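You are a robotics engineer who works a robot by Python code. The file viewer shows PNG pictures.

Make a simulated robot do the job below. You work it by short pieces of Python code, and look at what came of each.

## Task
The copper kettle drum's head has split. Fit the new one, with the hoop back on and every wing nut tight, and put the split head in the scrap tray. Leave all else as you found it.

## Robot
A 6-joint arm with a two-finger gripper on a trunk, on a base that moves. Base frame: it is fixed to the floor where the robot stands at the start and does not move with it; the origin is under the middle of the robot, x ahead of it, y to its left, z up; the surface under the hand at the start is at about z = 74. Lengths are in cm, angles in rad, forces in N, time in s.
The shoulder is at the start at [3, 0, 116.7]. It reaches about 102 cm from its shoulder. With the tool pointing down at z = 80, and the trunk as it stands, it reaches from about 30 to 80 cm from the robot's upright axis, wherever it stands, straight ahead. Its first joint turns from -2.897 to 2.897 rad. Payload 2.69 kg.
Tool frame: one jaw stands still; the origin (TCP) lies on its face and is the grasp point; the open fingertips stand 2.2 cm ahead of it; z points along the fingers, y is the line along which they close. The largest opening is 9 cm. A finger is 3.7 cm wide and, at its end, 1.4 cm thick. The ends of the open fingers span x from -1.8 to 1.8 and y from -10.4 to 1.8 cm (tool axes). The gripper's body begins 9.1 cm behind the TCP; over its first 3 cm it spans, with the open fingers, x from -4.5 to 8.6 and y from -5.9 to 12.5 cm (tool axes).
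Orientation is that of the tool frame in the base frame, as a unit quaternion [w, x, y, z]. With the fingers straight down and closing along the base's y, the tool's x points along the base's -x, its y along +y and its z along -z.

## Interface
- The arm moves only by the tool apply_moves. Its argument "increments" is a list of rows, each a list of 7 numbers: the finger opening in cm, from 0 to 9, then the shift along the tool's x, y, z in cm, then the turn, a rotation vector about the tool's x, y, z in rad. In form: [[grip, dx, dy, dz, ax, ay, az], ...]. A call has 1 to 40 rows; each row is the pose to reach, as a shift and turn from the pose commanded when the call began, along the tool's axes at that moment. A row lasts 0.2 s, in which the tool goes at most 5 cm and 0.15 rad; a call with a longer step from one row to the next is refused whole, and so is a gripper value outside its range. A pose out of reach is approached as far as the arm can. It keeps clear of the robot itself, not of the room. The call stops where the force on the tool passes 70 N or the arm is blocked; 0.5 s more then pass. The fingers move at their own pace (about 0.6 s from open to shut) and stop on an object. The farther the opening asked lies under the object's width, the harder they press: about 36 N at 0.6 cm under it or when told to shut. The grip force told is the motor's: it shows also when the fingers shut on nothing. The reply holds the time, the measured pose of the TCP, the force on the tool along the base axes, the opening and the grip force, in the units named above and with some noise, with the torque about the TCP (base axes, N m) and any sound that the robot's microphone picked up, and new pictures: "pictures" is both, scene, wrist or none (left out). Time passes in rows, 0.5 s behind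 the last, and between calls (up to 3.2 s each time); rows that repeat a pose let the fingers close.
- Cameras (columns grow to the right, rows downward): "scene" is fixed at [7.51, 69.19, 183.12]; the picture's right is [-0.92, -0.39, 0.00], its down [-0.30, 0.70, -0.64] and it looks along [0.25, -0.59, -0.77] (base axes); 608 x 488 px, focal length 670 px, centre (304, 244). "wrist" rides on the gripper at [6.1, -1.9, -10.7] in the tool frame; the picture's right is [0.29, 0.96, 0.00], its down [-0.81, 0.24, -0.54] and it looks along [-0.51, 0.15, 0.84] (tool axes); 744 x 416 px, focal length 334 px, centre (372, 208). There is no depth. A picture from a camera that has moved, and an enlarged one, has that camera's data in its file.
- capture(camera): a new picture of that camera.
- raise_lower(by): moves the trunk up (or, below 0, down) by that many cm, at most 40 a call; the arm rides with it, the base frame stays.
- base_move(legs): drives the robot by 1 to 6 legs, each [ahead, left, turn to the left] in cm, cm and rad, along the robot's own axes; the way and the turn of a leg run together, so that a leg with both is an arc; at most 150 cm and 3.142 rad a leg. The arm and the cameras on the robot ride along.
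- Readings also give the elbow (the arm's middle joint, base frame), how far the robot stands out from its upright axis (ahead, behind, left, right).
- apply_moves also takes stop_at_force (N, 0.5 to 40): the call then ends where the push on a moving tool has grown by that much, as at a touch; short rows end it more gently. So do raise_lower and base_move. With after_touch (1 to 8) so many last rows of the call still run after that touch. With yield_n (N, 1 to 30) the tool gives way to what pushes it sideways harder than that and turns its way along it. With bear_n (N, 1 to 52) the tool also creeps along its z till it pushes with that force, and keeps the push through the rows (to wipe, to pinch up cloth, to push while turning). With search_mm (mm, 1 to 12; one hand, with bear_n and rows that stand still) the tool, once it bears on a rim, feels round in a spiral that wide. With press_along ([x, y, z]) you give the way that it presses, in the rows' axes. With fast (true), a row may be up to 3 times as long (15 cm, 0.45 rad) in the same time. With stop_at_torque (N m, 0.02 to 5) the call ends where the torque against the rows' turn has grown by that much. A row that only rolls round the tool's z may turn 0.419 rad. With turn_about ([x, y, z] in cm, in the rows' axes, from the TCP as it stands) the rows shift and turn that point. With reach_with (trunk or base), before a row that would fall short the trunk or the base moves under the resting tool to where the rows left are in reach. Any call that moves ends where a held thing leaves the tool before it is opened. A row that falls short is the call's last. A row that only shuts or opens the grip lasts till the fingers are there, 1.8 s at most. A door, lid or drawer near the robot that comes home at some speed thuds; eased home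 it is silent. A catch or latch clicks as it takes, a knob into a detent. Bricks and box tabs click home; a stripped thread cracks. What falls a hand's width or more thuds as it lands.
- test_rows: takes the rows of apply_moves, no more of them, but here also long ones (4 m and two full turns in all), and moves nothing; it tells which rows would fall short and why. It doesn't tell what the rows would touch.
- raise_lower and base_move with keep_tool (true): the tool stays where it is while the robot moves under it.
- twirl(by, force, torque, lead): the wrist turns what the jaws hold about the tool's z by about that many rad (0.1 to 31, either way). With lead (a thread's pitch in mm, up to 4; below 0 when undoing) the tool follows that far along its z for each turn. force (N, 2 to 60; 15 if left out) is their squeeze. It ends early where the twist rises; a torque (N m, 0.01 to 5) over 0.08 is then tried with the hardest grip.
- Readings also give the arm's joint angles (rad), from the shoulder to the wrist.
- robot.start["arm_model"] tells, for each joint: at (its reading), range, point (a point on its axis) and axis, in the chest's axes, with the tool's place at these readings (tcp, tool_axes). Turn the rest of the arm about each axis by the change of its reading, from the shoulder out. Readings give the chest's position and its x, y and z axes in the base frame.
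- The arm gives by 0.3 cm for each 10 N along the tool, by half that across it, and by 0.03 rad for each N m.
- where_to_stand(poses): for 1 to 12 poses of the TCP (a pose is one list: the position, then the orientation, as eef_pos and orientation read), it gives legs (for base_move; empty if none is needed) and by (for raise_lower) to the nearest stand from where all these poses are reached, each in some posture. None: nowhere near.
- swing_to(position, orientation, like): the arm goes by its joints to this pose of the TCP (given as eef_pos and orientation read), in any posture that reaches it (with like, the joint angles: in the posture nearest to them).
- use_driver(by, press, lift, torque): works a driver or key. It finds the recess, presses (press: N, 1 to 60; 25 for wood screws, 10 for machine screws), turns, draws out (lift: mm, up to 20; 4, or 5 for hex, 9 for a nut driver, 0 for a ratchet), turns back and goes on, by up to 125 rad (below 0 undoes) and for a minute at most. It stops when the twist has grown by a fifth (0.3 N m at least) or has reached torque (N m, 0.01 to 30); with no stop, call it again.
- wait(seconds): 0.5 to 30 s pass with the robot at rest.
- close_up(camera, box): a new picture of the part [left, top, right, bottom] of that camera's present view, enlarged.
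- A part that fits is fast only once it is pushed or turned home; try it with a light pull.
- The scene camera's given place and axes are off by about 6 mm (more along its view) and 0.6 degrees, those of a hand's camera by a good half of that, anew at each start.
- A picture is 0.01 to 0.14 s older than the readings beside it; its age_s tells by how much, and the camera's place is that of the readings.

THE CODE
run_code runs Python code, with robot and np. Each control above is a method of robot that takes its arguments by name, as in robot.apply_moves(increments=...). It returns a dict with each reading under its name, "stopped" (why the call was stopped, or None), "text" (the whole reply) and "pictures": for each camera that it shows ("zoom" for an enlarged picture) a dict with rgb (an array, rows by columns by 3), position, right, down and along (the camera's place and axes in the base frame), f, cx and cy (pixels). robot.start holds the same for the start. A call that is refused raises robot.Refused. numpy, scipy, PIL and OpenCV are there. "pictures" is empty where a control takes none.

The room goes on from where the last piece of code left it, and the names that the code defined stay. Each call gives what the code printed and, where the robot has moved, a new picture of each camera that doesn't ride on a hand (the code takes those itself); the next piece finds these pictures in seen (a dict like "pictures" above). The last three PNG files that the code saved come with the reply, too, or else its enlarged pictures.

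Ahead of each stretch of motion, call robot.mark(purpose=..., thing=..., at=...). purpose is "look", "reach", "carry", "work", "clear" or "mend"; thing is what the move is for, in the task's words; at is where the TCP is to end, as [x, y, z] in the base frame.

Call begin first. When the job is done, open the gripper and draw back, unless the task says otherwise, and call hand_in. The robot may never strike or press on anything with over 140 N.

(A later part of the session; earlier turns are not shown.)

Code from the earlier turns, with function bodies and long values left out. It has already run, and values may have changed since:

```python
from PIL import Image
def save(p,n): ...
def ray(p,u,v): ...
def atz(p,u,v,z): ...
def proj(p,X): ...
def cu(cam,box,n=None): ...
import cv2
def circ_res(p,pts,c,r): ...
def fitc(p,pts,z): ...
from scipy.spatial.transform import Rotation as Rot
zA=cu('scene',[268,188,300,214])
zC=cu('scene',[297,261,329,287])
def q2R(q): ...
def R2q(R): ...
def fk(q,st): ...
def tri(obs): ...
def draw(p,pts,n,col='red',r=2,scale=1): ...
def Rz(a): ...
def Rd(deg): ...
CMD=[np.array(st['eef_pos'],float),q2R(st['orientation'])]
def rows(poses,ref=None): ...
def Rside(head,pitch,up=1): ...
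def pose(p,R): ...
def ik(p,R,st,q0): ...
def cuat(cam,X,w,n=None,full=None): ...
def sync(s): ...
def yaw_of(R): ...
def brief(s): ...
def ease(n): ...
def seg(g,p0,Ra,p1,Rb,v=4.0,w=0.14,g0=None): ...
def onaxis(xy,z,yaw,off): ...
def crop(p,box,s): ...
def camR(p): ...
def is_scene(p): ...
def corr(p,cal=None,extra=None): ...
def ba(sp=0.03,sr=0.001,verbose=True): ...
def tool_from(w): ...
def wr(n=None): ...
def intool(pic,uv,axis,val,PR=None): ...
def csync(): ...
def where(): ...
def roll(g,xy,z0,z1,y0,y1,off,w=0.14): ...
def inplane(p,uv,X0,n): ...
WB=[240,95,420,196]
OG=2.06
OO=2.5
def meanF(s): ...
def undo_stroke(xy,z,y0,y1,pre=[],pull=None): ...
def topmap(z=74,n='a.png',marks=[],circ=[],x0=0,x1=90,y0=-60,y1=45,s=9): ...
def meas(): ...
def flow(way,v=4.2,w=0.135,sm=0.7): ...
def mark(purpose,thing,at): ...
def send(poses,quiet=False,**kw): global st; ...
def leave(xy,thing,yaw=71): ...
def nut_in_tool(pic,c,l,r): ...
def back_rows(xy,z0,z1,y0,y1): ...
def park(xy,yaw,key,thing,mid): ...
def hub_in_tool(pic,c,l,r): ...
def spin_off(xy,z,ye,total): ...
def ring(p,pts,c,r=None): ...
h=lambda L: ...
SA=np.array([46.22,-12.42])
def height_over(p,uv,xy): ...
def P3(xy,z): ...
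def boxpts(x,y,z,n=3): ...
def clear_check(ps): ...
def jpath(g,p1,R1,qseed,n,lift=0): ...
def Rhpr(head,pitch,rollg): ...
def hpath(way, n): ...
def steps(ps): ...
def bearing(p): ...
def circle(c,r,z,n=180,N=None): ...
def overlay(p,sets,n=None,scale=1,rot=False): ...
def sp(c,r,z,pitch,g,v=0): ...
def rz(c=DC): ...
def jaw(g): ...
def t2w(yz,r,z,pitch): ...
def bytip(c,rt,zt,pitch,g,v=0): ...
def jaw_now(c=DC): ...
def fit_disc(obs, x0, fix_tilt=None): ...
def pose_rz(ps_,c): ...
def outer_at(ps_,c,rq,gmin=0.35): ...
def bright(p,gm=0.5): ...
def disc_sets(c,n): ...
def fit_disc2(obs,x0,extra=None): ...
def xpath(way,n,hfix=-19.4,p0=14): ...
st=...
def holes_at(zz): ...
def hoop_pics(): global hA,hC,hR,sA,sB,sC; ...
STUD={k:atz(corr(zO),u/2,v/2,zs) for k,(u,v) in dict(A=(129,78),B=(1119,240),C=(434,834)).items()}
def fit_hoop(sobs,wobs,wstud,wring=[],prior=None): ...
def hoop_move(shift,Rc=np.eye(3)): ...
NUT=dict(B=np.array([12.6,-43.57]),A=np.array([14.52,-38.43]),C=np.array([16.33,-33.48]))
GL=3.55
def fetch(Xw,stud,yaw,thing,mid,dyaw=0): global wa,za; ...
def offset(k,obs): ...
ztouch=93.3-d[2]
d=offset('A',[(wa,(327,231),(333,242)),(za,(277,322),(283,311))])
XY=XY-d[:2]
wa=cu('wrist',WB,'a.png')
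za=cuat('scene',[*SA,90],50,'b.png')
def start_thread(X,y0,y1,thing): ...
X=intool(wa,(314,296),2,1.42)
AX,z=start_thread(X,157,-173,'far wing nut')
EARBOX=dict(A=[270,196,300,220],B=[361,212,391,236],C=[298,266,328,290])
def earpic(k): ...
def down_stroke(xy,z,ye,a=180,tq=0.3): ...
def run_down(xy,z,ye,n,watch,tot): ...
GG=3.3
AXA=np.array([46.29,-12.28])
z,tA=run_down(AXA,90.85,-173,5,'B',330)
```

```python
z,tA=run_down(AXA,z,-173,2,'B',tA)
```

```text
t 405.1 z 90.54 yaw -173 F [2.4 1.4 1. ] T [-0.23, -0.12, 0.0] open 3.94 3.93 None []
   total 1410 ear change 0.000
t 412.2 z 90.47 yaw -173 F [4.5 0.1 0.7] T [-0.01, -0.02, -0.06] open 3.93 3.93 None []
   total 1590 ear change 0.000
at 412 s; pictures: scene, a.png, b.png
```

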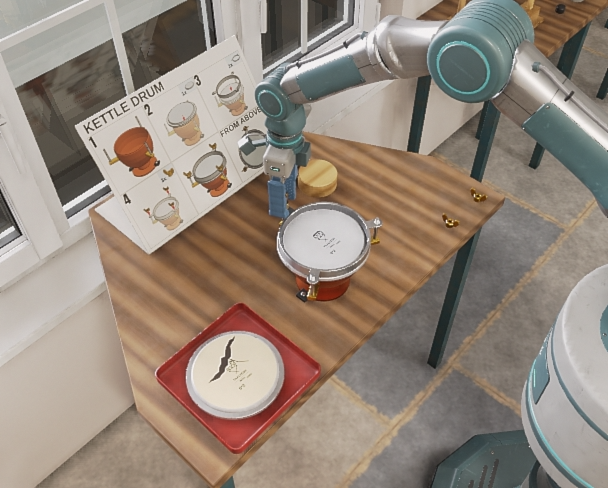

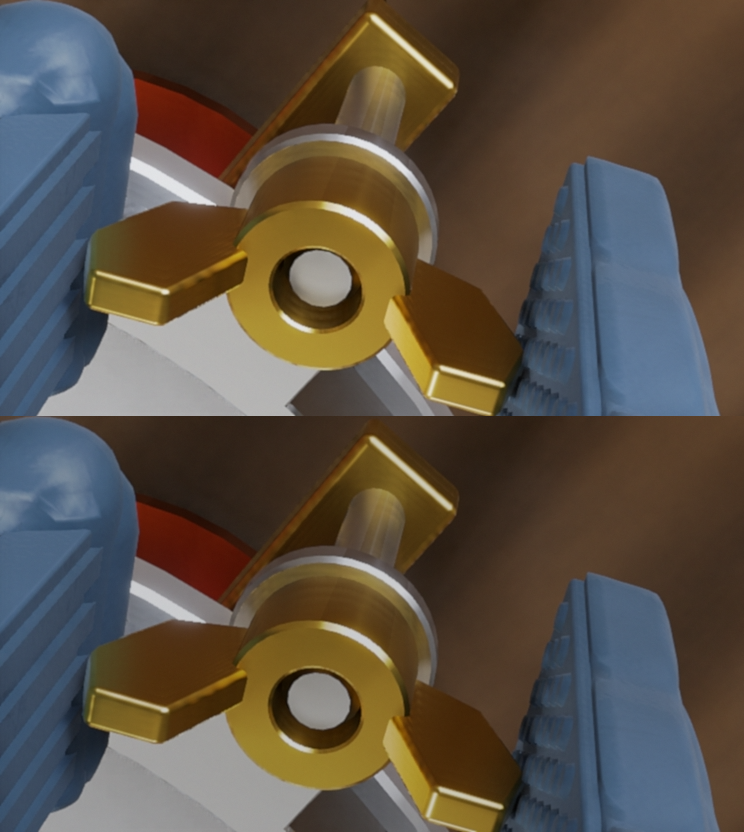

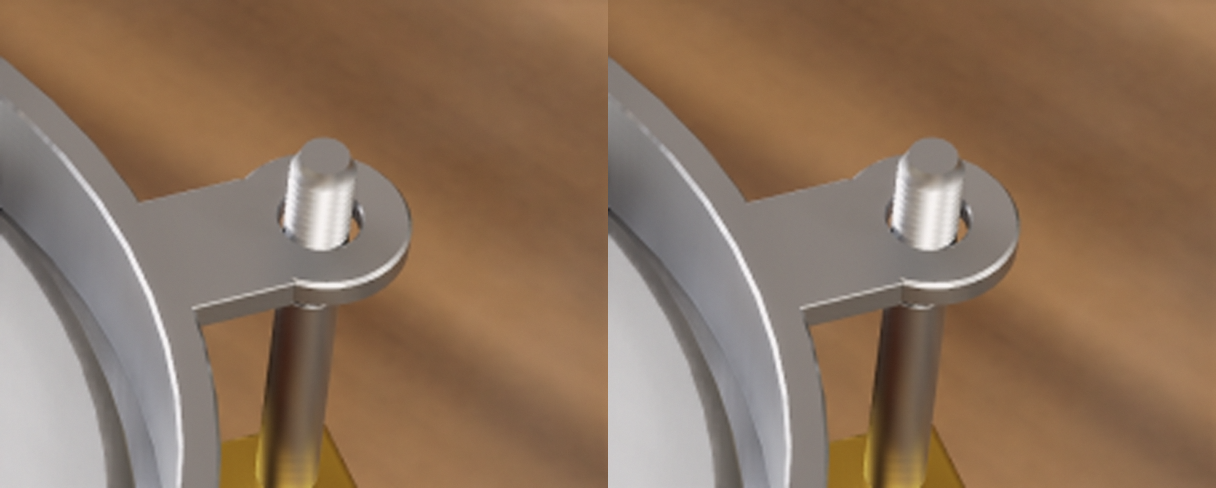

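```python
def to_nut(xy,ye,key,thing,prev,mid):
    zz=CMD[0][2]
    mark('clear',prev,onaxis(xy,zz,ye,OO)[0])
    send([(5.2,CMD[0].copy(),CMD[1].copy()),(5.2,*onaxis(xy,zz+.2,ye,OO))],quiet=True)
    mark('reach',thing,onaxis(NUT[key],76.4,71,OG)[0])
    ps=flow([(5.2,*onaxis(xy,94.5,ye+10,OO)),(5.2,*onaxis((np.array(mid)+xy)/2,95,ye+85,OO)),(5.2,*onaxis(mid,93,ye+160,OO)),(5.2,*onaxis(NUT[key],82,71,2.6)),(5.2,*onaxis(NUT[key],78.4,71,2.6))],w=0.27,v=3.6)
    t=robot.test_rows(increments=rows(ps))['text']; assert t.startswith('every'),t
    print(len(ps),clear_check(ps)[8:])
    return ps
ps=to_nut(AXA,-173,'C','left wing nut','far wing nut',(19,-31))
```

```text
Traceback (most recent call last):
  File "code98", line 10, in <module>
    ps=to_nut(AXA,-173,'C','left wing nut','far wing nut',(19,-31))
  File "code98", line 7, in to_nut
    t=robot.test_rows(increments=rows(ps))['text']; assert t.startswith('every'),t
                                                           ~~~~~~~~~~~~^^^^^^^^^
AssertionError: would fall short: row 14, 15, 16, 17, 18, 19 (row 14: joint 6 at its end (1 is at the shoulder); short by 0.8 cm and 2.164 rad; another posture of the arm reaches the last pose; with reach_with the robot looks for a place from which the rows are in reach)
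at 414 s; pictures: scene
```

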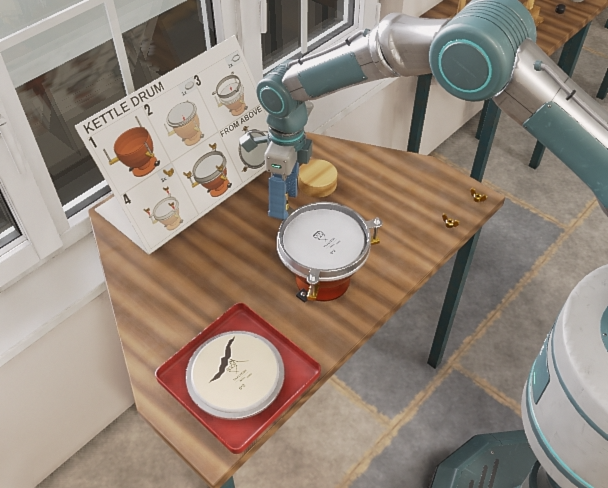

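```python
def rows(poses,ref=None):
    P0,Rr=ref or CMD; out=[]; prev=np.zeros(3)
    for g,p,R in poses:
        rv=Rot.from_matrix(Rr.T@R).as_rotvec(); m=np.linalg.norm(rv)
        if m>1e-6:
            alt=rv*(1-2*np.pi/m)
            if np.linalg.norm(alt-prev)<np.linalg.norm(rv-prev): rv=alt
        prev=rv; out.append([float(g)]+list(map(float,Rr.T@(np.array(p)-P0)))+list(map(float,rv)))
    return out
def to_nut(xy,ye,key,thing,mid):
    mark('reach',thing,onaxis(NUT[key],76.4,71,OG)[0])
    ps=flow([(5.2,*onaxis(xy,94.5,ye+10,OO)),(5.2,*onaxis((np.array(mid)+xy)/2,95,ye+85,OO)),(5.2,*onaxis(mid,93,ye+170,OO)),(5.2,*onaxis(NUT[key],83,71,2.6)),(5.2,*onaxis(NUT[key],78.4,71,2.6))],w=0.27,v=3.6)
    t=robot.test_rows(increments=rows(ps))['text']; assert t.startswith('every'),t
    cc=clear_check(ps); print(len(ps),cc); assert min(c[1] for c in cc[3:])>2
    send(ps,fast=True)
    return cu('wrist',WB,'a.png')
wa=to_nut(AXA,-173,'C','left wing nut',(18,-31))
zA2=cu('scene',[268,188,300,214]); Image.fromarray(np.hstack([zA['rgb'],zA2['rgb']])).save('b.png')
```

```text
19 [(15.5, 0.8), (17.7, 3.0), (18.2, 3.5), (18.3, 3.6), (18.4, 3.7), (18.5, 3.8), (18.5, 3.8), (18.1, 3.8), (17.8, 5.2), (17.4, 7.9), (17.0, 10.0), (16.5, 12.3), (14.9, 13.4), (12.9, 14.6), (10.8, 16.1), (8.7, 16.3), (6.3, 15.4), (3.3, 15.1), (2.0, 15.1)]
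t 417.9 p [13.91, -32.56, 78.63] yaw 71.2 z [-0.002 -0.001 -1.   ] F [0.1, -0.2, 0.6] T [-0.04, -0.02, 0.02] open 5.2 0.1 q7 -1.998 stop None
    ["joints allow a turn about the tool's z of: [4.887, -1.047]"]
    CMD [ 13.87 -32.63  78.4 ] meas-CMD [0.02 0.05 0.18] [-0.0005  0.0019  0.004 ]
at 418 s; pictures: scene, a.png, b.png
```

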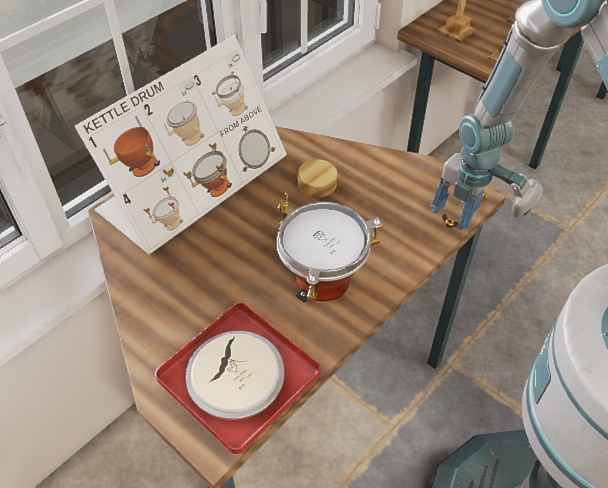

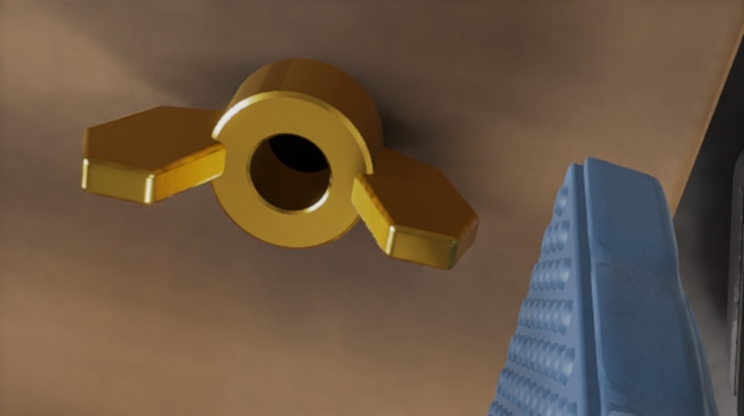

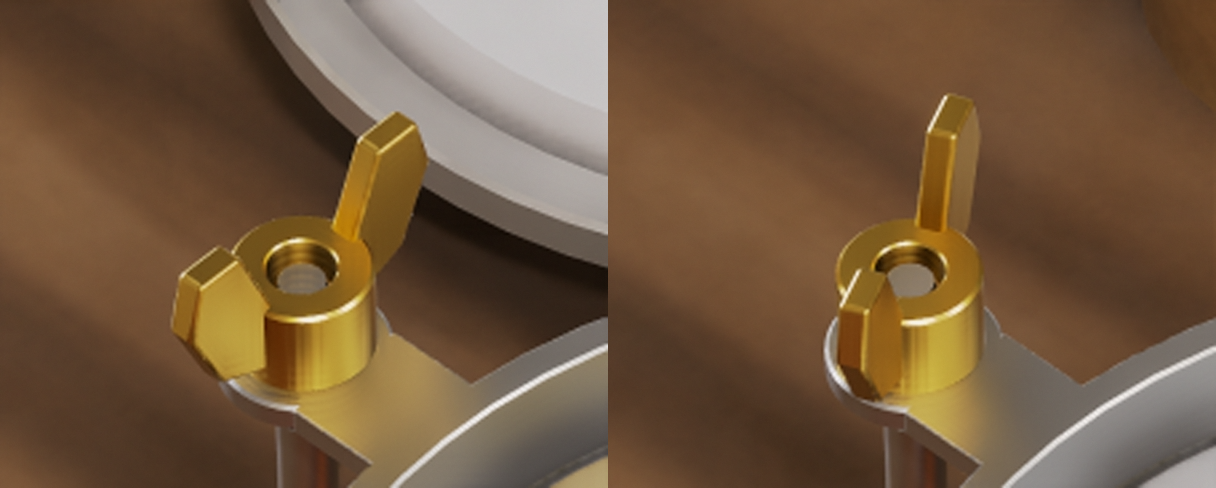

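```python
Xw=nut_in_tool(wa,(290,173),(82,189),(452,270))
d_=intool(wa,(452,270),2,2.2)-intool(wa,(82,189),2,2.2); dw=CMD[1]@d_; dy=(np.degrees(np.arctan2(dw[1],dw[0]))-90-71); print(dy)
SCc=np.array([34.35,1.62])
fetch(Xw,SCc,166,'left wing nut',(22,-21),dyaw=dy)
```

```text
in tool [ 0.17 -2.7   3.5 ] wing yaw offset 3.0 in CMD frame [ 16.37 -33.68  74.9 ]
2.998911516089805
t 419.8 p [14.33, -33.07, 76.37] yaw 74.1 z [ 0.001 -0.004 -1.   ] F [-0.2, 0.0, 0.1] T [0.0, 0.0, -0.01] open 3.92 21.4 q7 -2.028 stop None
    ["joints allow a turn about the tool's z of: [5.061, -0.873]"]
    CMD [ 14.35 -33.1   76.32] meas-CMD [-0.03 -0.05  0.06] [-0.0037  0.     -0.0004]
t 423.7 p [33.95, -0.11, 93.33] yaw 166.0 z [ 0.002 -0.    -1.   ] F [0.1, 0.5, -0.4] T [-0.01, 0.01, 0.02] open 3.92 21.0 q7 -2.902 stop None
    ["joints allow a turn about the tool's z of: [5.934, 0.0]"]
    CMD [33.85 -0.38 93.3 ] meas-CMD [0.12 0.16 0.11] [ 0.0006 -0.0016  0.0008]
at 424 s; pictures: scene, a.png, b.png
```

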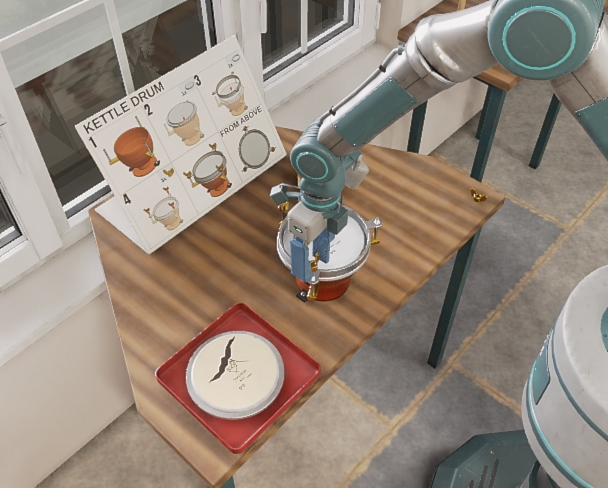

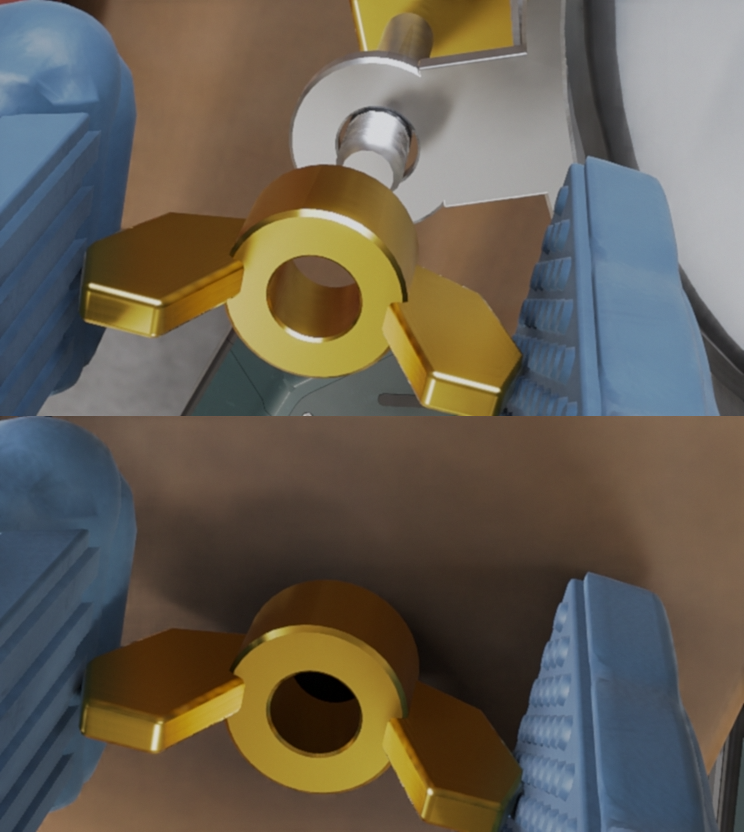

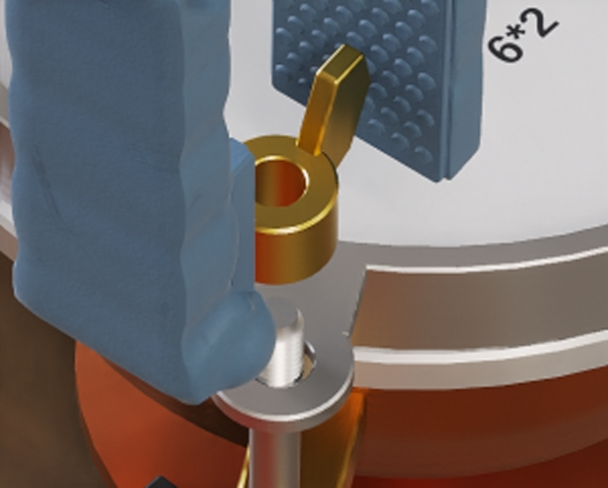

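```python
sC_uv=proj(corr(za),STUD['C']); print(sC_uv)
d=offset('C',[(wa,(367,175),(313,299)),(za,sC_uv,(277,183))])
XY=SCc-d[:2]; ztouch=93.3-(d[2]-1.27)
send([(GL,*onaxis(XY,zz,166,OG)) for zz in (92.7,ztouch+.5,ztouch+.15)])
wa=cu('wrist',WB,'a.png'); za=cuat('scene',[*SCc,90],50,'b.png'); print(ztouch)
```

```text
[274.73505062 312.29149606]
nut minus stud [-0.05  0.17  3.25] res [ 0.01  0.01 -0.02  0.01]
t 424.6 p [34.06, -0.5, 91.53] yaw 166.0 z [ 0.002  0.002 -1.   ] F [-1.0, 0.3, 0.2] T [0.03, 0.02, -0.02] open 3.92 21.2 q7 -2.908 stop None
    ["joints allow a turn about the tool's z of: [5.934, 0.0]"]
    CMD [33.9  -0.55 91.47] meas-CMD [ 0.11 -0.07  0.05] [ 0.0012 -0.0022  0.0005]
91.32236139910545
at 425 s; pictures: scene, a.png, b.png
```

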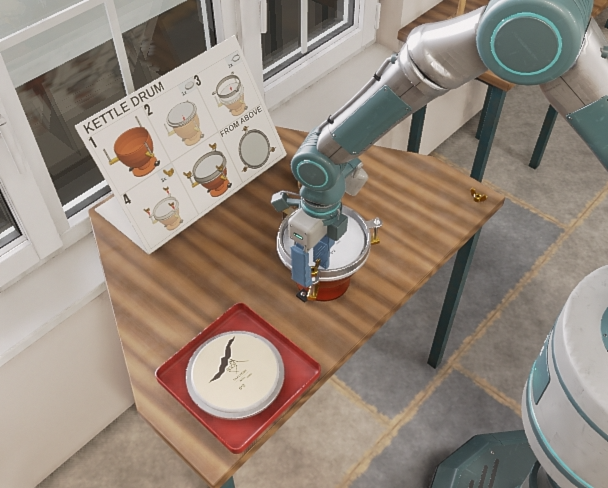

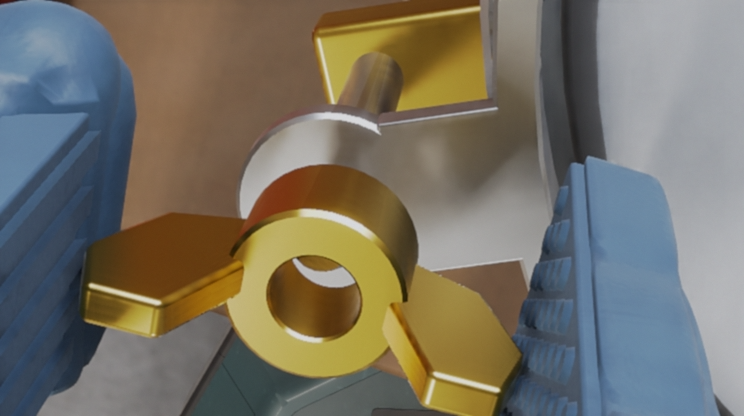

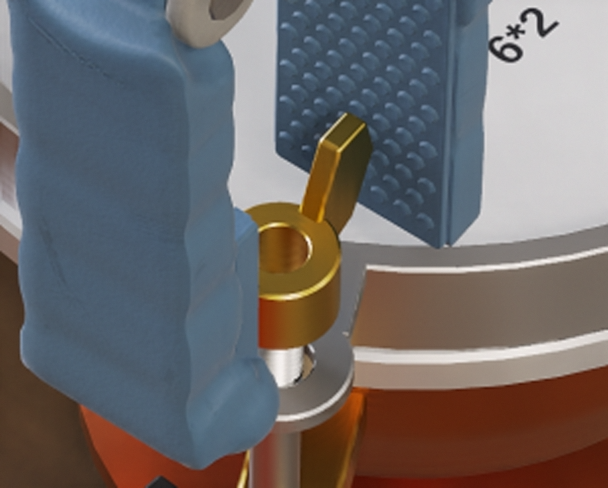

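```python
d=offset('C',[(wa,(322,243),(313,299)),(za,sC_uv,(281,250))])
XY=XY-0.8*d[:2]; ztouch=CMD[0][2]-(d[2]-1.27)
send([(GL,*onaxis(XY,ztouch+h,166,OG)) for h in (0.05,-0.1,-0.25,-0.4,-0.55,-0.7,-0.85)],stop_at_force=4)
dep=CMD[0][2]-ztouch; print(dep)
wa=cu('wrist',WB,'c.png')
if dep<-0.42:
    X=intool(wa,(313,299),2,1.42)
    AXC,z=start_thread(X,166,-164,'left wing nut'); print(AXC,z)
```

```text
nut minus stud [-0.01 -0.12  1.34] res [ 0.01  0.01 -0.02  0.01]
t 426.3 p [33.89, -0.38, 91.0] yaw 166.0 z [ 0.002 -0.    -1.   ] F [1.1, -2.0, -2.6] T [-0.05, -0.07, -0.04] open 3.92 21.0 q7 -2.902 stop stopped in row 6: the force on the tool changed by as much as was asked; the commanded pose now lies on the row's line, as far along as the tool got
    ["joints allow a turn about the tool's z of: [5.934, 0.0]", "stopped in row 6: the force on the tool changed by as much as was asked; the commanded pose now lies on the row's line, as far along as the tool got"]
    CMD [33.91 -0.45 90.91] meas-CMD [-0.    0.02  0.  ] [ 0.0003 -0.002  -0.0001]
-0.4975000000000023
t 432.6 p [35.04, -0.3, 90.58] yaw -164.1 z [ 0.  0. -1.] F [2.7, -2.7, 0.8] T [0.02, -0.06, 0.02] open 3.92 19.8 q7 2.862 stop None
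    ["joints allow a turn about the tool's z of: [0.175, -5.76]"]
    CMD [34.99 -0.36 90.64] meas-CMD [ 0.05  0.04 -0.  ] [ 0.0004 -0.0003 -0.003 ]
t 433.2 p [35.04, -0.3, 90.6] yaw -164.4 z [-0.003 -0.006 -1.   ] F [4.6, -1.6, -10.0] T [-0.15, -0.09, -0.09] open 3.92 20.1 q7 2.873 stop None
    ['mean force: [3.44, -1.44, -9.44]', "joints allow a turn about the tool's z of: [0.175, -5.76]"]
    CMD [34.99 -0.36 91.14] meas-CMD [ 0.08  0.03 -0.44] [-0.0059  0.0022 -0.0057]
[34.27143896  1.61396571] 90.79194219162709
at 433 s; pictures: scene, c.png, a.png, b.png
```

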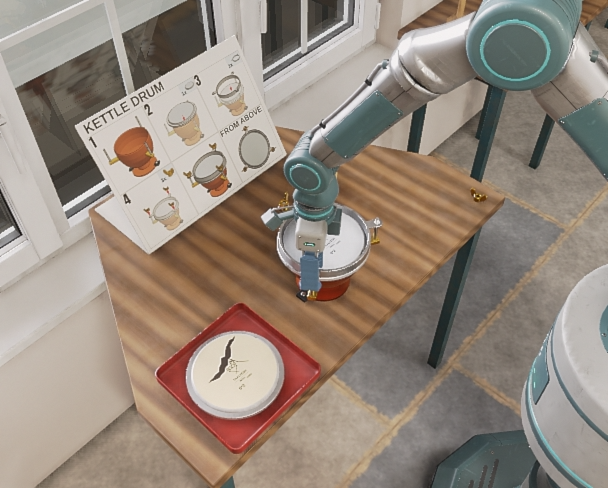

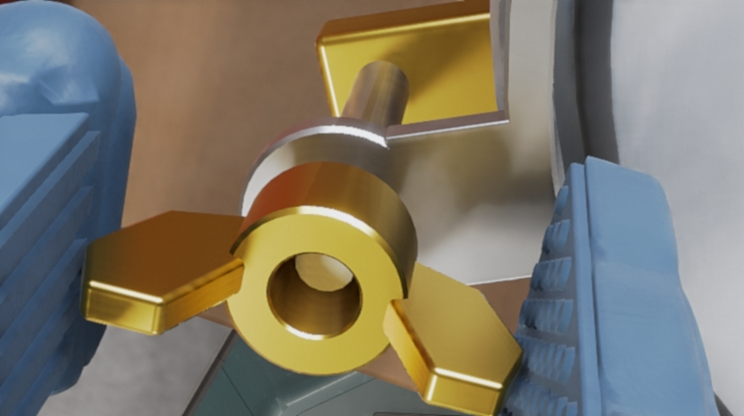

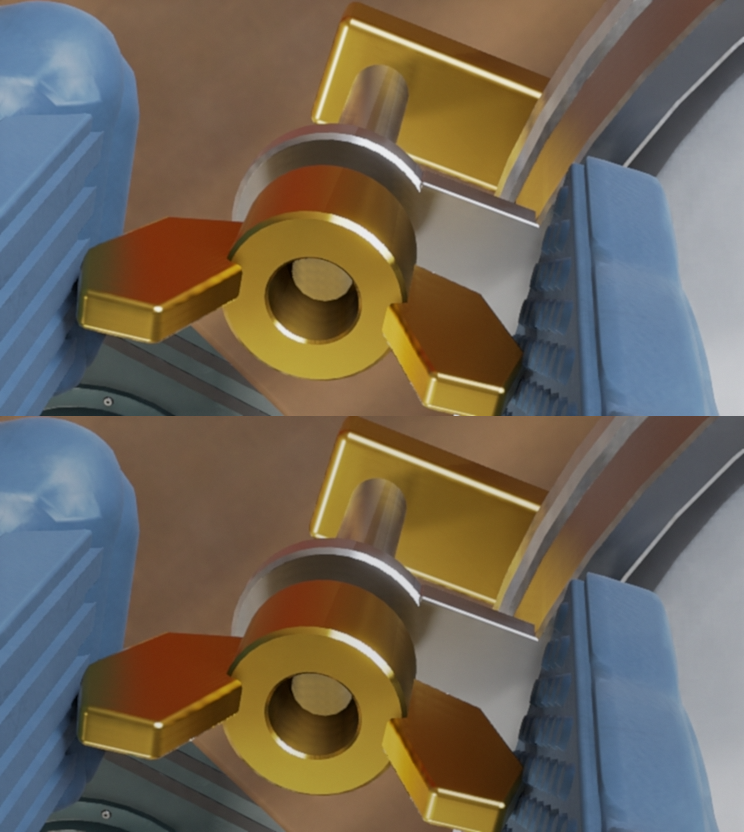

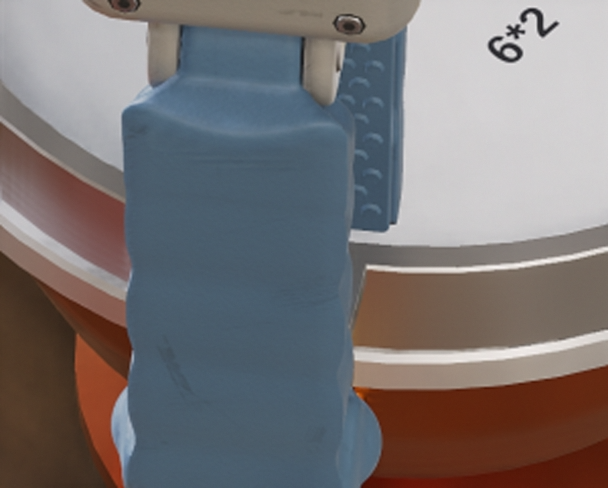

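```python
AXC=np.array([34.30,1.59])
z,tC=run_down(AXC,90.85,-164,7,'B',330)
```

```text
t 440.8 z 90.85 yaw -164 F [ 0.6 -1.   1.2] T [-0.12, -0.09, 0.01] open 3.92 3.92 None []
   total 510 ear change 0.000
t 447.1 z 90.79 yaw -164 F [-0.1  1.9  0.8] T [-0.02, -0.07, 0.03] open 3.96 3.92 None []
   total 690 ear change 0.000
t 454.1 z 90.72 yaw -164 F [ 1.9 -0.5 -0.5] T [-0.18, -0.13, -0.04] open 3.92 3.92 None []
   total 870 ear change 0.000
t 460.5 z 90.66 yaw -164 F [ 3.2 -1.6  0.5] T [-0.03, -0.11, -0.01] open 3.95 3.94 None []
   total 1050 ear change 0.000
t 467.4 z 90.6 yaw -164 F [ 3.1 -0.2 -0.6] T [-0.03, -0.05, 0.01] open 3.94 3.94 None []
   total 1230 ear change 0.000
t 474.1 z 90.54 yaw -164 F [ 3.9 -1.4 -0.5] T [-0.02, -0.09, -0.05] open 3.94 3.88 None []
   total 1410 ear change 0.000
t 481.2 z 90.47 yaw -164 F [ 3.2 -0.4 -0.5] T [-0.01, 0.0, 0.03] open 3.94 3.94 None []
   total 1590 ear change 0.000
at 481 s; pictures: scene, a.png, b.png
```

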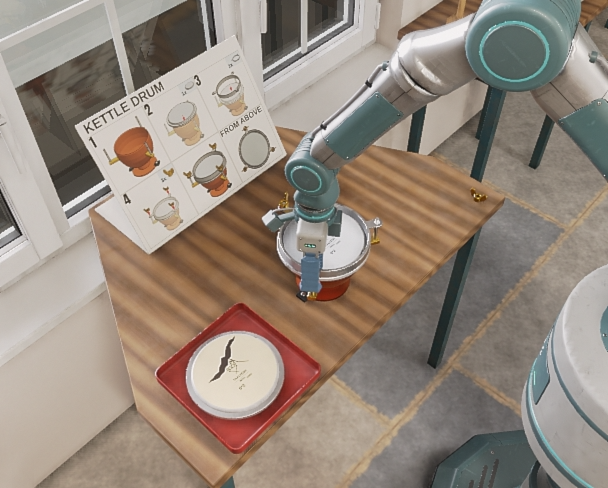

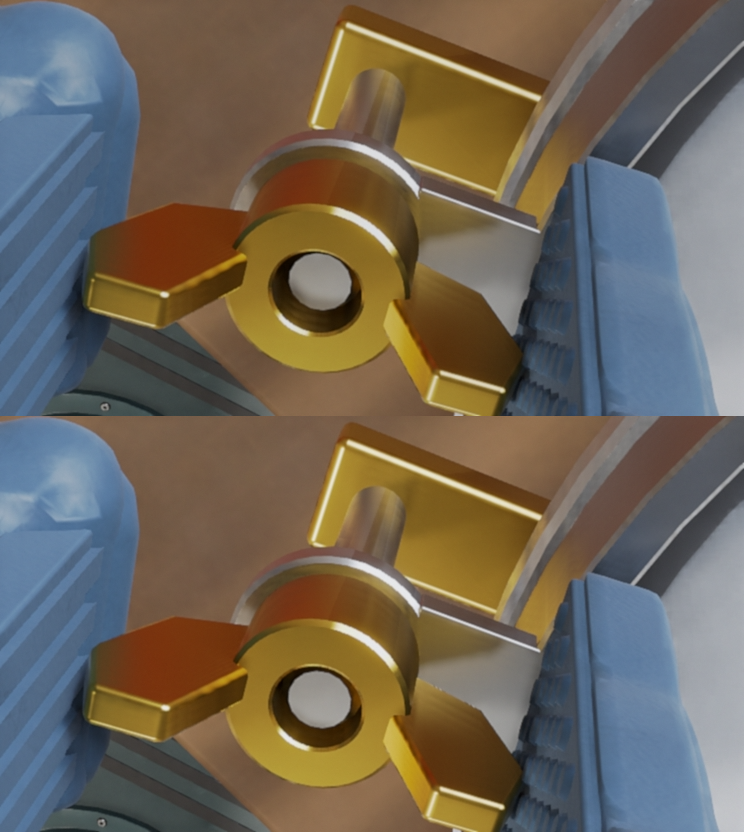

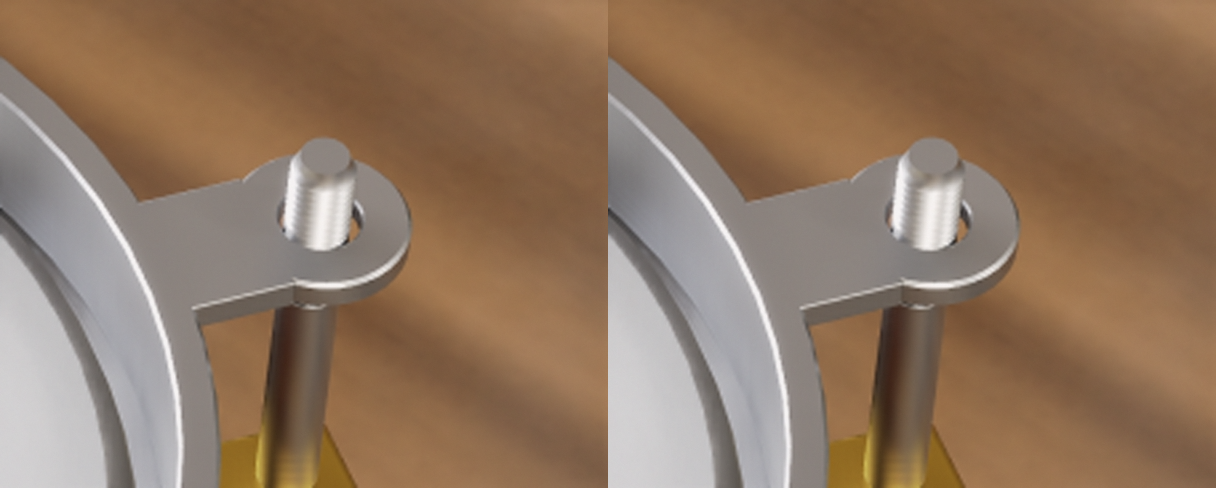

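```python
def letgo(xy,ye,thing):
    zz=CMD[0][2]; mark('clear',thing,onaxis(xy,zz+.2,ye,OO)[0])
    send([(5.2,CMD[0].copy(),CMD[1].copy()),(5.2,*onaxis(xy,zz+.2,ye,OO))],quiet=True)
letgo(AXC,-164,'left wing nut')
wa=to_nut(AXC,-164,'B','near wing nut',(16,-33))
zC2=cu('scene',[297,261,329,287]); Image.fromarray(np.hstack([zC['rgb'],zC2['rgb']])).save('b.png')
```

```text
19 [(15.5, 0.8), (17.7, 3.0), (18.2, 3.5), (18.3, 3.6), (18.4, 3.7), (18.5, 3.8), (18.5, 3.8), (18.1, 3.9), (17.8, 6.3), (17.4, 8.9), (17.1, 11.9), (16.6, 14.6), (15.1, 16.5), (13.0, 19.4), (10.8, 22.5), (8.7, 24.7), (6.3, 25.4), (3.3, 25.4), (2.0, 25.1)]
t 486.6 p [10.06, -42.66, 78.53] yaw 71.2 z [-0.    -0.003 -1.   ] F [0.2, -0.3, 0.8] T [0.01, -0.01, 0.0] open 5.19 0.1 q7 -2.182 stop None
    ["joints allow a turn about the tool's z of: [5.236, -0.698]"]
    CMD [ 10.14 -42.72  78.4 ] meas-CMD [-0.16  0.03  0.04] [-0.0029  0.0009  0.0028]
at 487 s; pictures: scene, a.png, b.png
```

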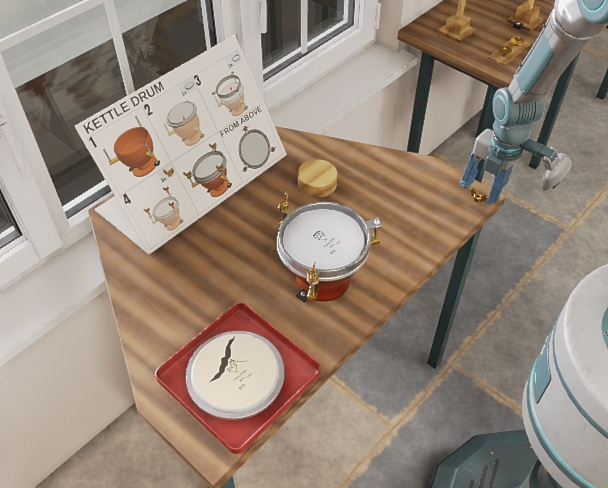

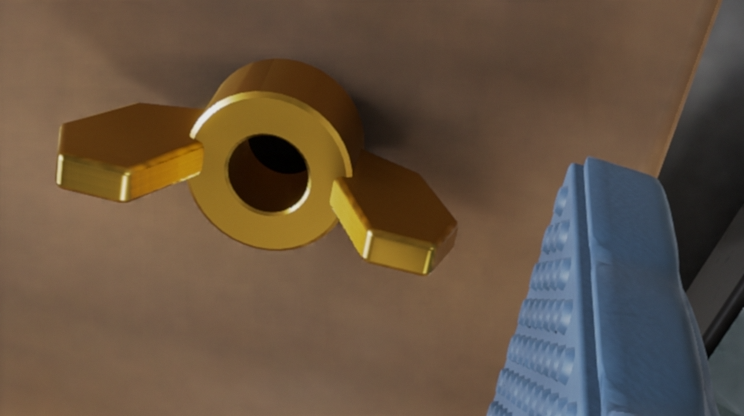

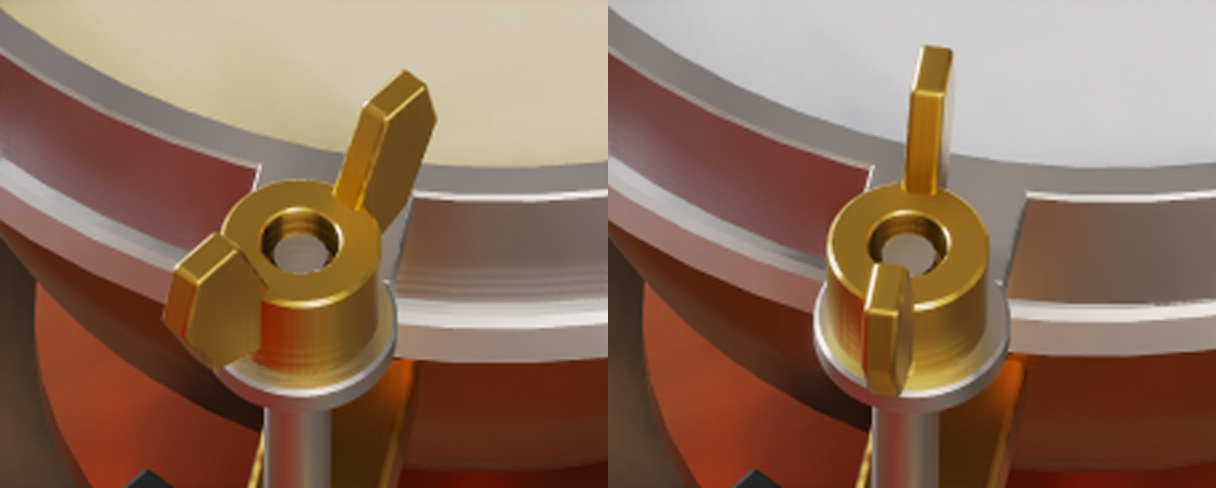

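```python
Xw=nut_in_tool(wa,(268,174),(57,185),(427,275))
d_=intool(wa,(427,275),2,2.2)-intool(wa,(57,185),2,2.2); dw=CMD[1]@d_; dy=(np.degrees(np.arctan2(dw[1],dw[0]))-90-71); print(dy)
SBc=np.array([28.25,-15.78])
fetch(Xw,SBc,146,'near wing nut',(19,-29),dyaw=dy)
```

```text
in tool [ 0.1  -2.92  3.48] wing yaw offset 1.5 in CMD frame [ 12.87 -43.77  74.92]
1.478579591733137
t 488.6 p [10.9, -43.22, 76.48] yaw 72.3 z [-0.004  0.002 -1.   ] F [-1.0, -0.7, -0.4] T [-0.04, 0.02, 0.0] open 3.93 21.4 q7 -2.194 stop None
    ["joints allow a turn about the tool's z of: [5.236, -0.698]"]
    CMD [ 10.87 -43.14  76.34] meas-CMD [-0.08 -0.16  0.13] [ 0.0012  0.004  -0.0024]
t 491.8 p [27.08, -17.32, 93.18] yaw 146.1 z [ 0. -0. -1.] F [-0.2, 0.7, 0.1] T [-0.02, -0.01, 0.01] open 3.93 21.3 q7 -2.901 stop None
    ["joints allow a turn about the tool's z of: [5.76, 0.0]"]
    CMD [ 27.1  -17.49  93.3 ] meas-CMD [ 0.02  0.03 -0.13] [ 0.0006 -0.0005  0.0022]
at 492 s; pictures: scene, a.png, b.png
```

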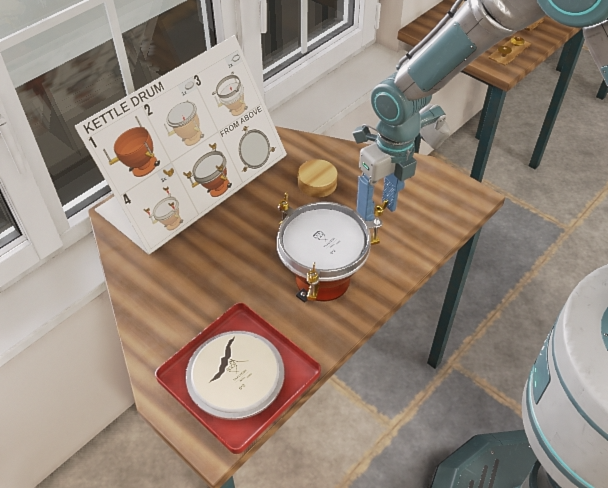

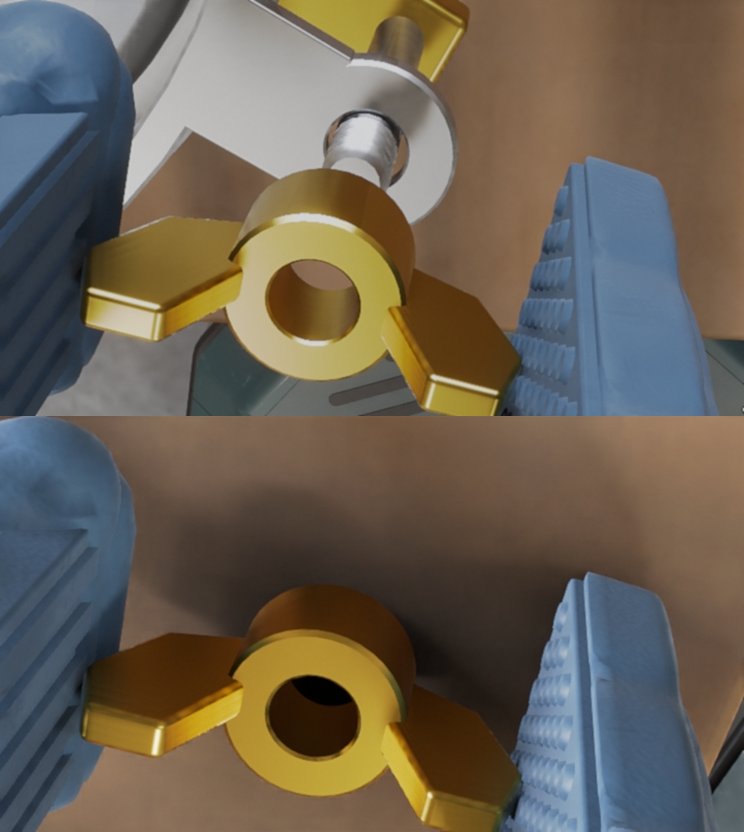

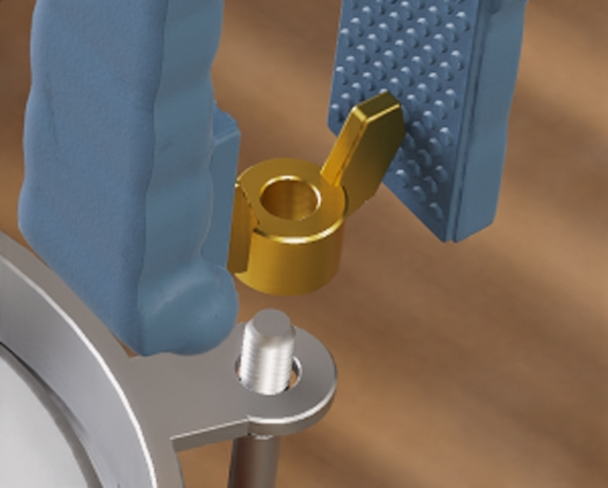

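```python
sB_uv=(270,324)
d=offset('B',[(wa,(354,181),(312,302)),(za,sB_uv,(290,198))])
XY=SBc-0.8*d[:2]; ztouch=93.3-(d[2]-1.27)
send([(GL,*onaxis(XY,zz,146,OG)) for zz in (92.7,ztouch+.5,ztouch+.15)])
wa=cu('wrist',WB,'a.png'); za=cuat('scene',[*SBc,90],50,'b.png'); print(ztouch)
```

```text
nut minus stud [-0.07  0.07  2.98] res [ 0.01  0.01 -0.02  0.  ]
t 492.7 p [27.17, -17.51, 91.75] yaw 146.1 z [ 0. -0. -1.] F [0.3, 0.7, -0.8] T [-0.03, 0.02, 0.04] open 3.93 21.0 q7 -2.899 stop None
    ["joints allow a turn about the tool's z of: [5.934, 0.0]"]
    CMD [ 27.15 -17.55  91.74] meas-CMD [ 0.04 -0.04 -0.02] [0.0002 0.0004 0.0018]
91.58779034972693
at 493 s; pictures: scene, a.png, b.png
```

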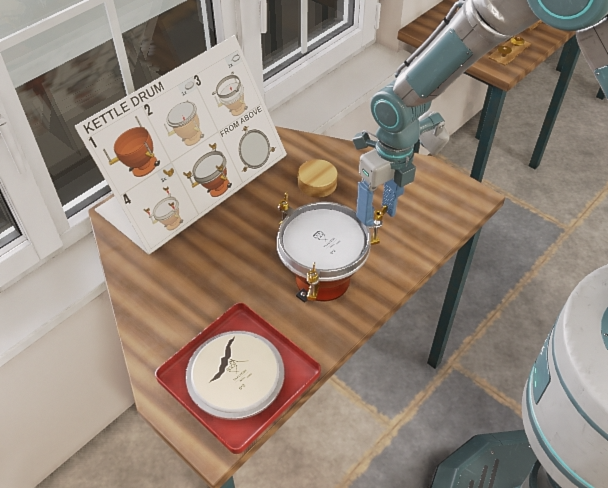

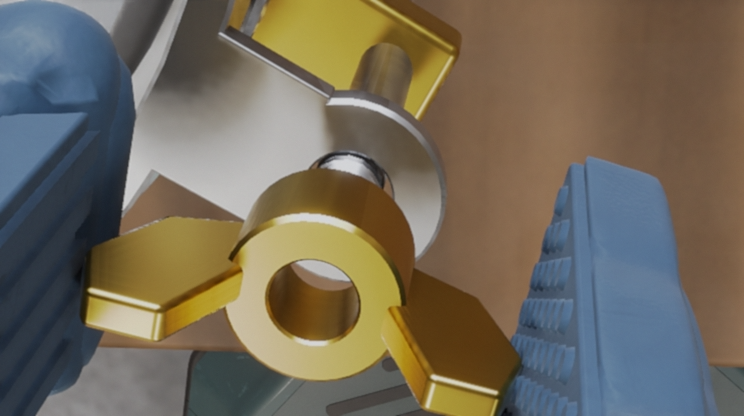

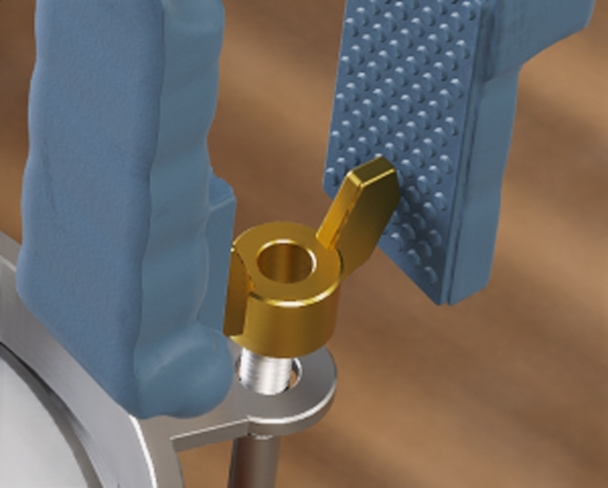

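```python
d=offset('B',[(wa,(335,231),(312,302)),(za,sB_uv,(286,262))])
XY=XY-0.9*d[:2]; ztouch=CMD[0][2]-(d[2]-1.27)
send([(GL,*onaxis(XY,ztouch+h,146,OG)) for h in (0.1,-0.1,-0.25,-0.4,-0.55,-0.7,-0.85)],stop_at_force=4)
dep=CMD[0][2]-ztouch; print(dep)
wa=cu('wrist',WB,'c.png')
if dep<-0.42:
    X=intool(wa,(312,302),2,1.42)
    AXB,z=start_thread(X,146,-182,'near wing nut'); print(AXB,z)
```

```text
nut minus stud [-0.1   0.05  1.51] res [ 0.03  0.03 -0.04  0.01]
t 494.6 p [27.39, -17.49, 90.91] yaw 145.9 z [ 0. -0. -1.] F [2.3, 2.0, -1.8] T [-0.04, -0.03, -0.04] open 3.93 20.9 q7 -2.899 stop stopped in row 7: the force on the tool changed by as much as was asked; the commanded pose now lies on the row's line, as far along as the tool got
    ["joints allow a turn about the tool's z of: [5.934, 0.0]", "stopped in row 7: the force on the tool changed by as much as was asked; the commanded pose now lies on the row's line, as far along as the tool got"]
    CMD [ 27.25 -17.59  90.92] meas-CMD [ 0.04  0.02 -0.  ] [-0.0011 -0.0003 -0.0005]
-0.5799999999999983
t 500.9 p [28.33, -17.62, 90.73] yaw 177.8 z [ 0.002 -0.    -1.   ] F [-1.1, 4.0, 1.5] T [0.09, 0.0, 0.08] open 3.93 19.9 q7 2.826 stop None
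    ["joints allow a turn about the tool's z of: [0.175, -5.76]"]
    CMD [ 28.38 -17.85  90.65] meas-CMD [-0.03  0.09  0.03] [-0.0003 -0.002  -0.0025]
t 501.6 p [28.33, -17.62, 90.77] yaw 177.8 z [ 0.002 -0.006 -1.   ] F [0.1, 5.1, -9.2] T [-0.2, -0.01, -0.02] open 3.93 20.3 q7 2.845 stop None
    ['mean force: [0.51, 4.42, -9.11]', "joints allow a turn about the tool's z of: [0.175, -5.76]"]
    CMD [ 28.38 -17.85  91.15] meas-CMD [ 0.02  0.22 -0.4 ] [-0.0065 -0.0016 -0.0034]
[ 28.26450332 -15.74612421] 90.80384944949911
at 502 s; pictures: scene, c.png, a.png, b.png
```

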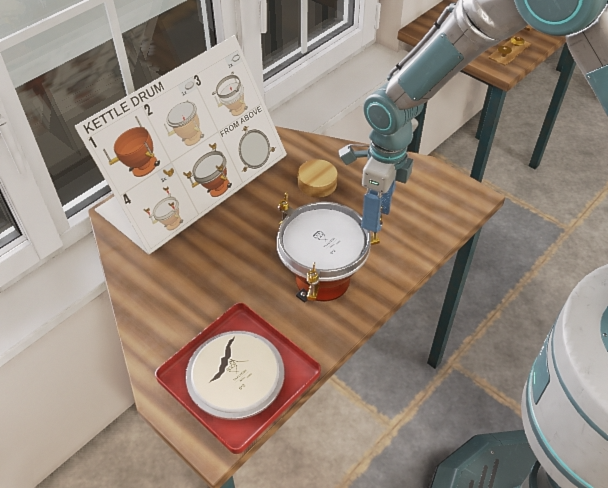

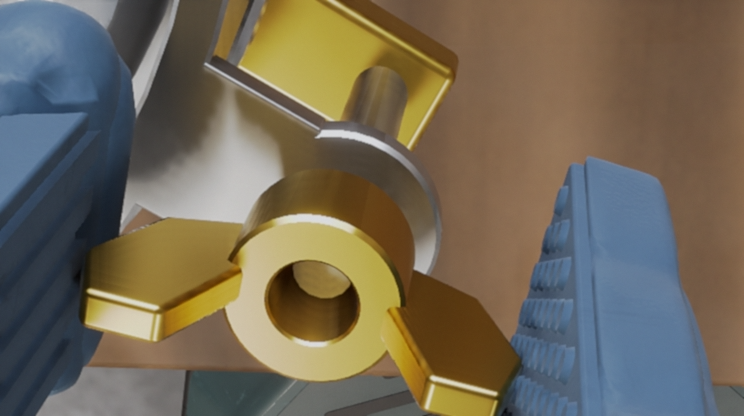

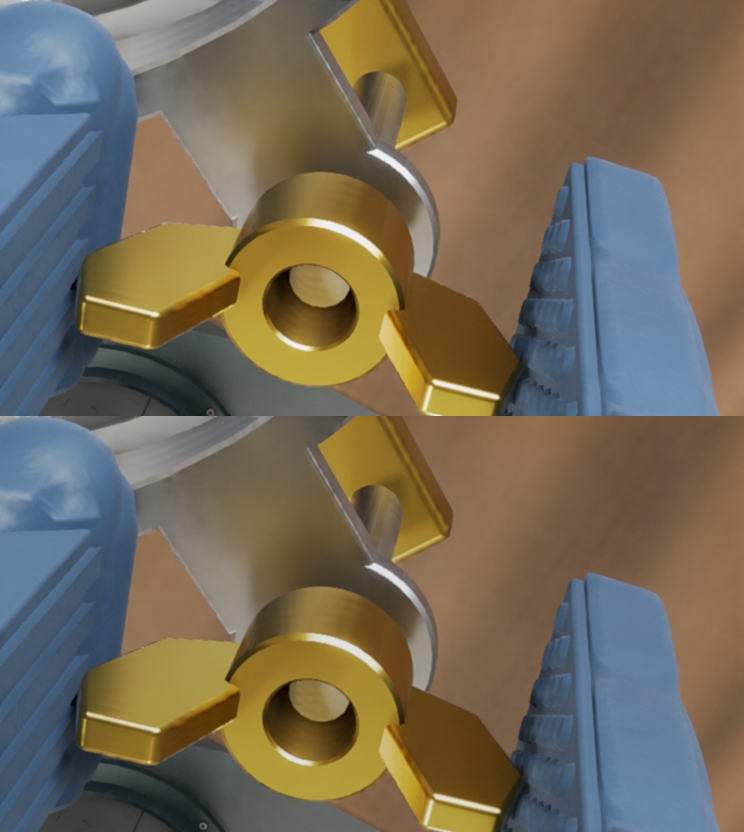

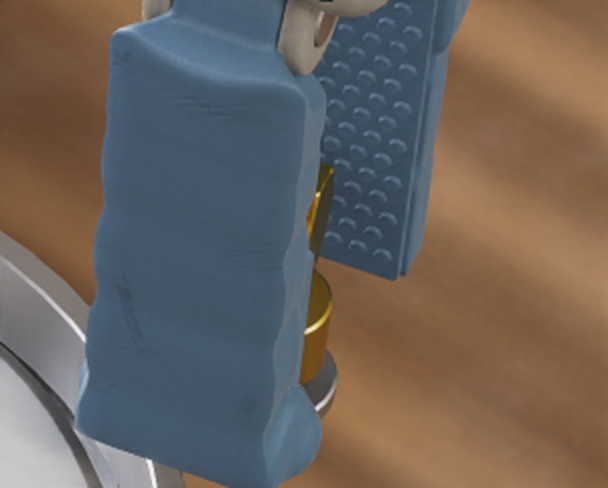

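```python
AXB=np.array([28.25,-15.70])
z,tB=run_down(AXB,90.87,-182,7,'C',328)
```

```text
t 509.2 z 90.87 yaw 178 F [ 5.8  2.1 -0.1] T [-0.15, -0.1, -0.11] open 3.93 3.93 None []
   total 508 ear change 0.000
t 516.2 z 90.81 yaw 178 F [5.4 1.4 0.6] T [-0.34, 0.0, -0.05] open 3.97 3.91 None []
   total 688 ear change 0.000
t 523.7 z 90.75 yaw 178 F [ 0.3  2.3 -0.4] T [-0.19, -0.08, 0.0] open 3.91 3.91 None []
   total 868 ear change 0.000
t 530.2 z 90.68 yaw 178 F [-3.1 -0.5  1.8] T [-0.04, 0.0, 0.06] open 3.98 3.93 None []
   total 1048 ear change 0.000
t 536.9 z 90.62 yaw 178 F [0.2 1.9 0.3] T [-0.18, -0.09, 0.0] open 3.98 3.92 None []
   total 1228 ear change 0.000
t 543.9 z 90.56 yaw 178 F [-2.1  1.4 -0.2] T [-0.26, -0.04, 0.06] open 3.92 3.92 None []
   total 1408 ear change 0.000
t 550.8 z 90.5 yaw 178 F [ 2.9 -1.3  0.4] T [-0.32, 0.04, -0.03] open 3.97 3.97 None []
   total 1588 ear change 0.000
at 551 s; pictures: scene, a.png, b.png
```

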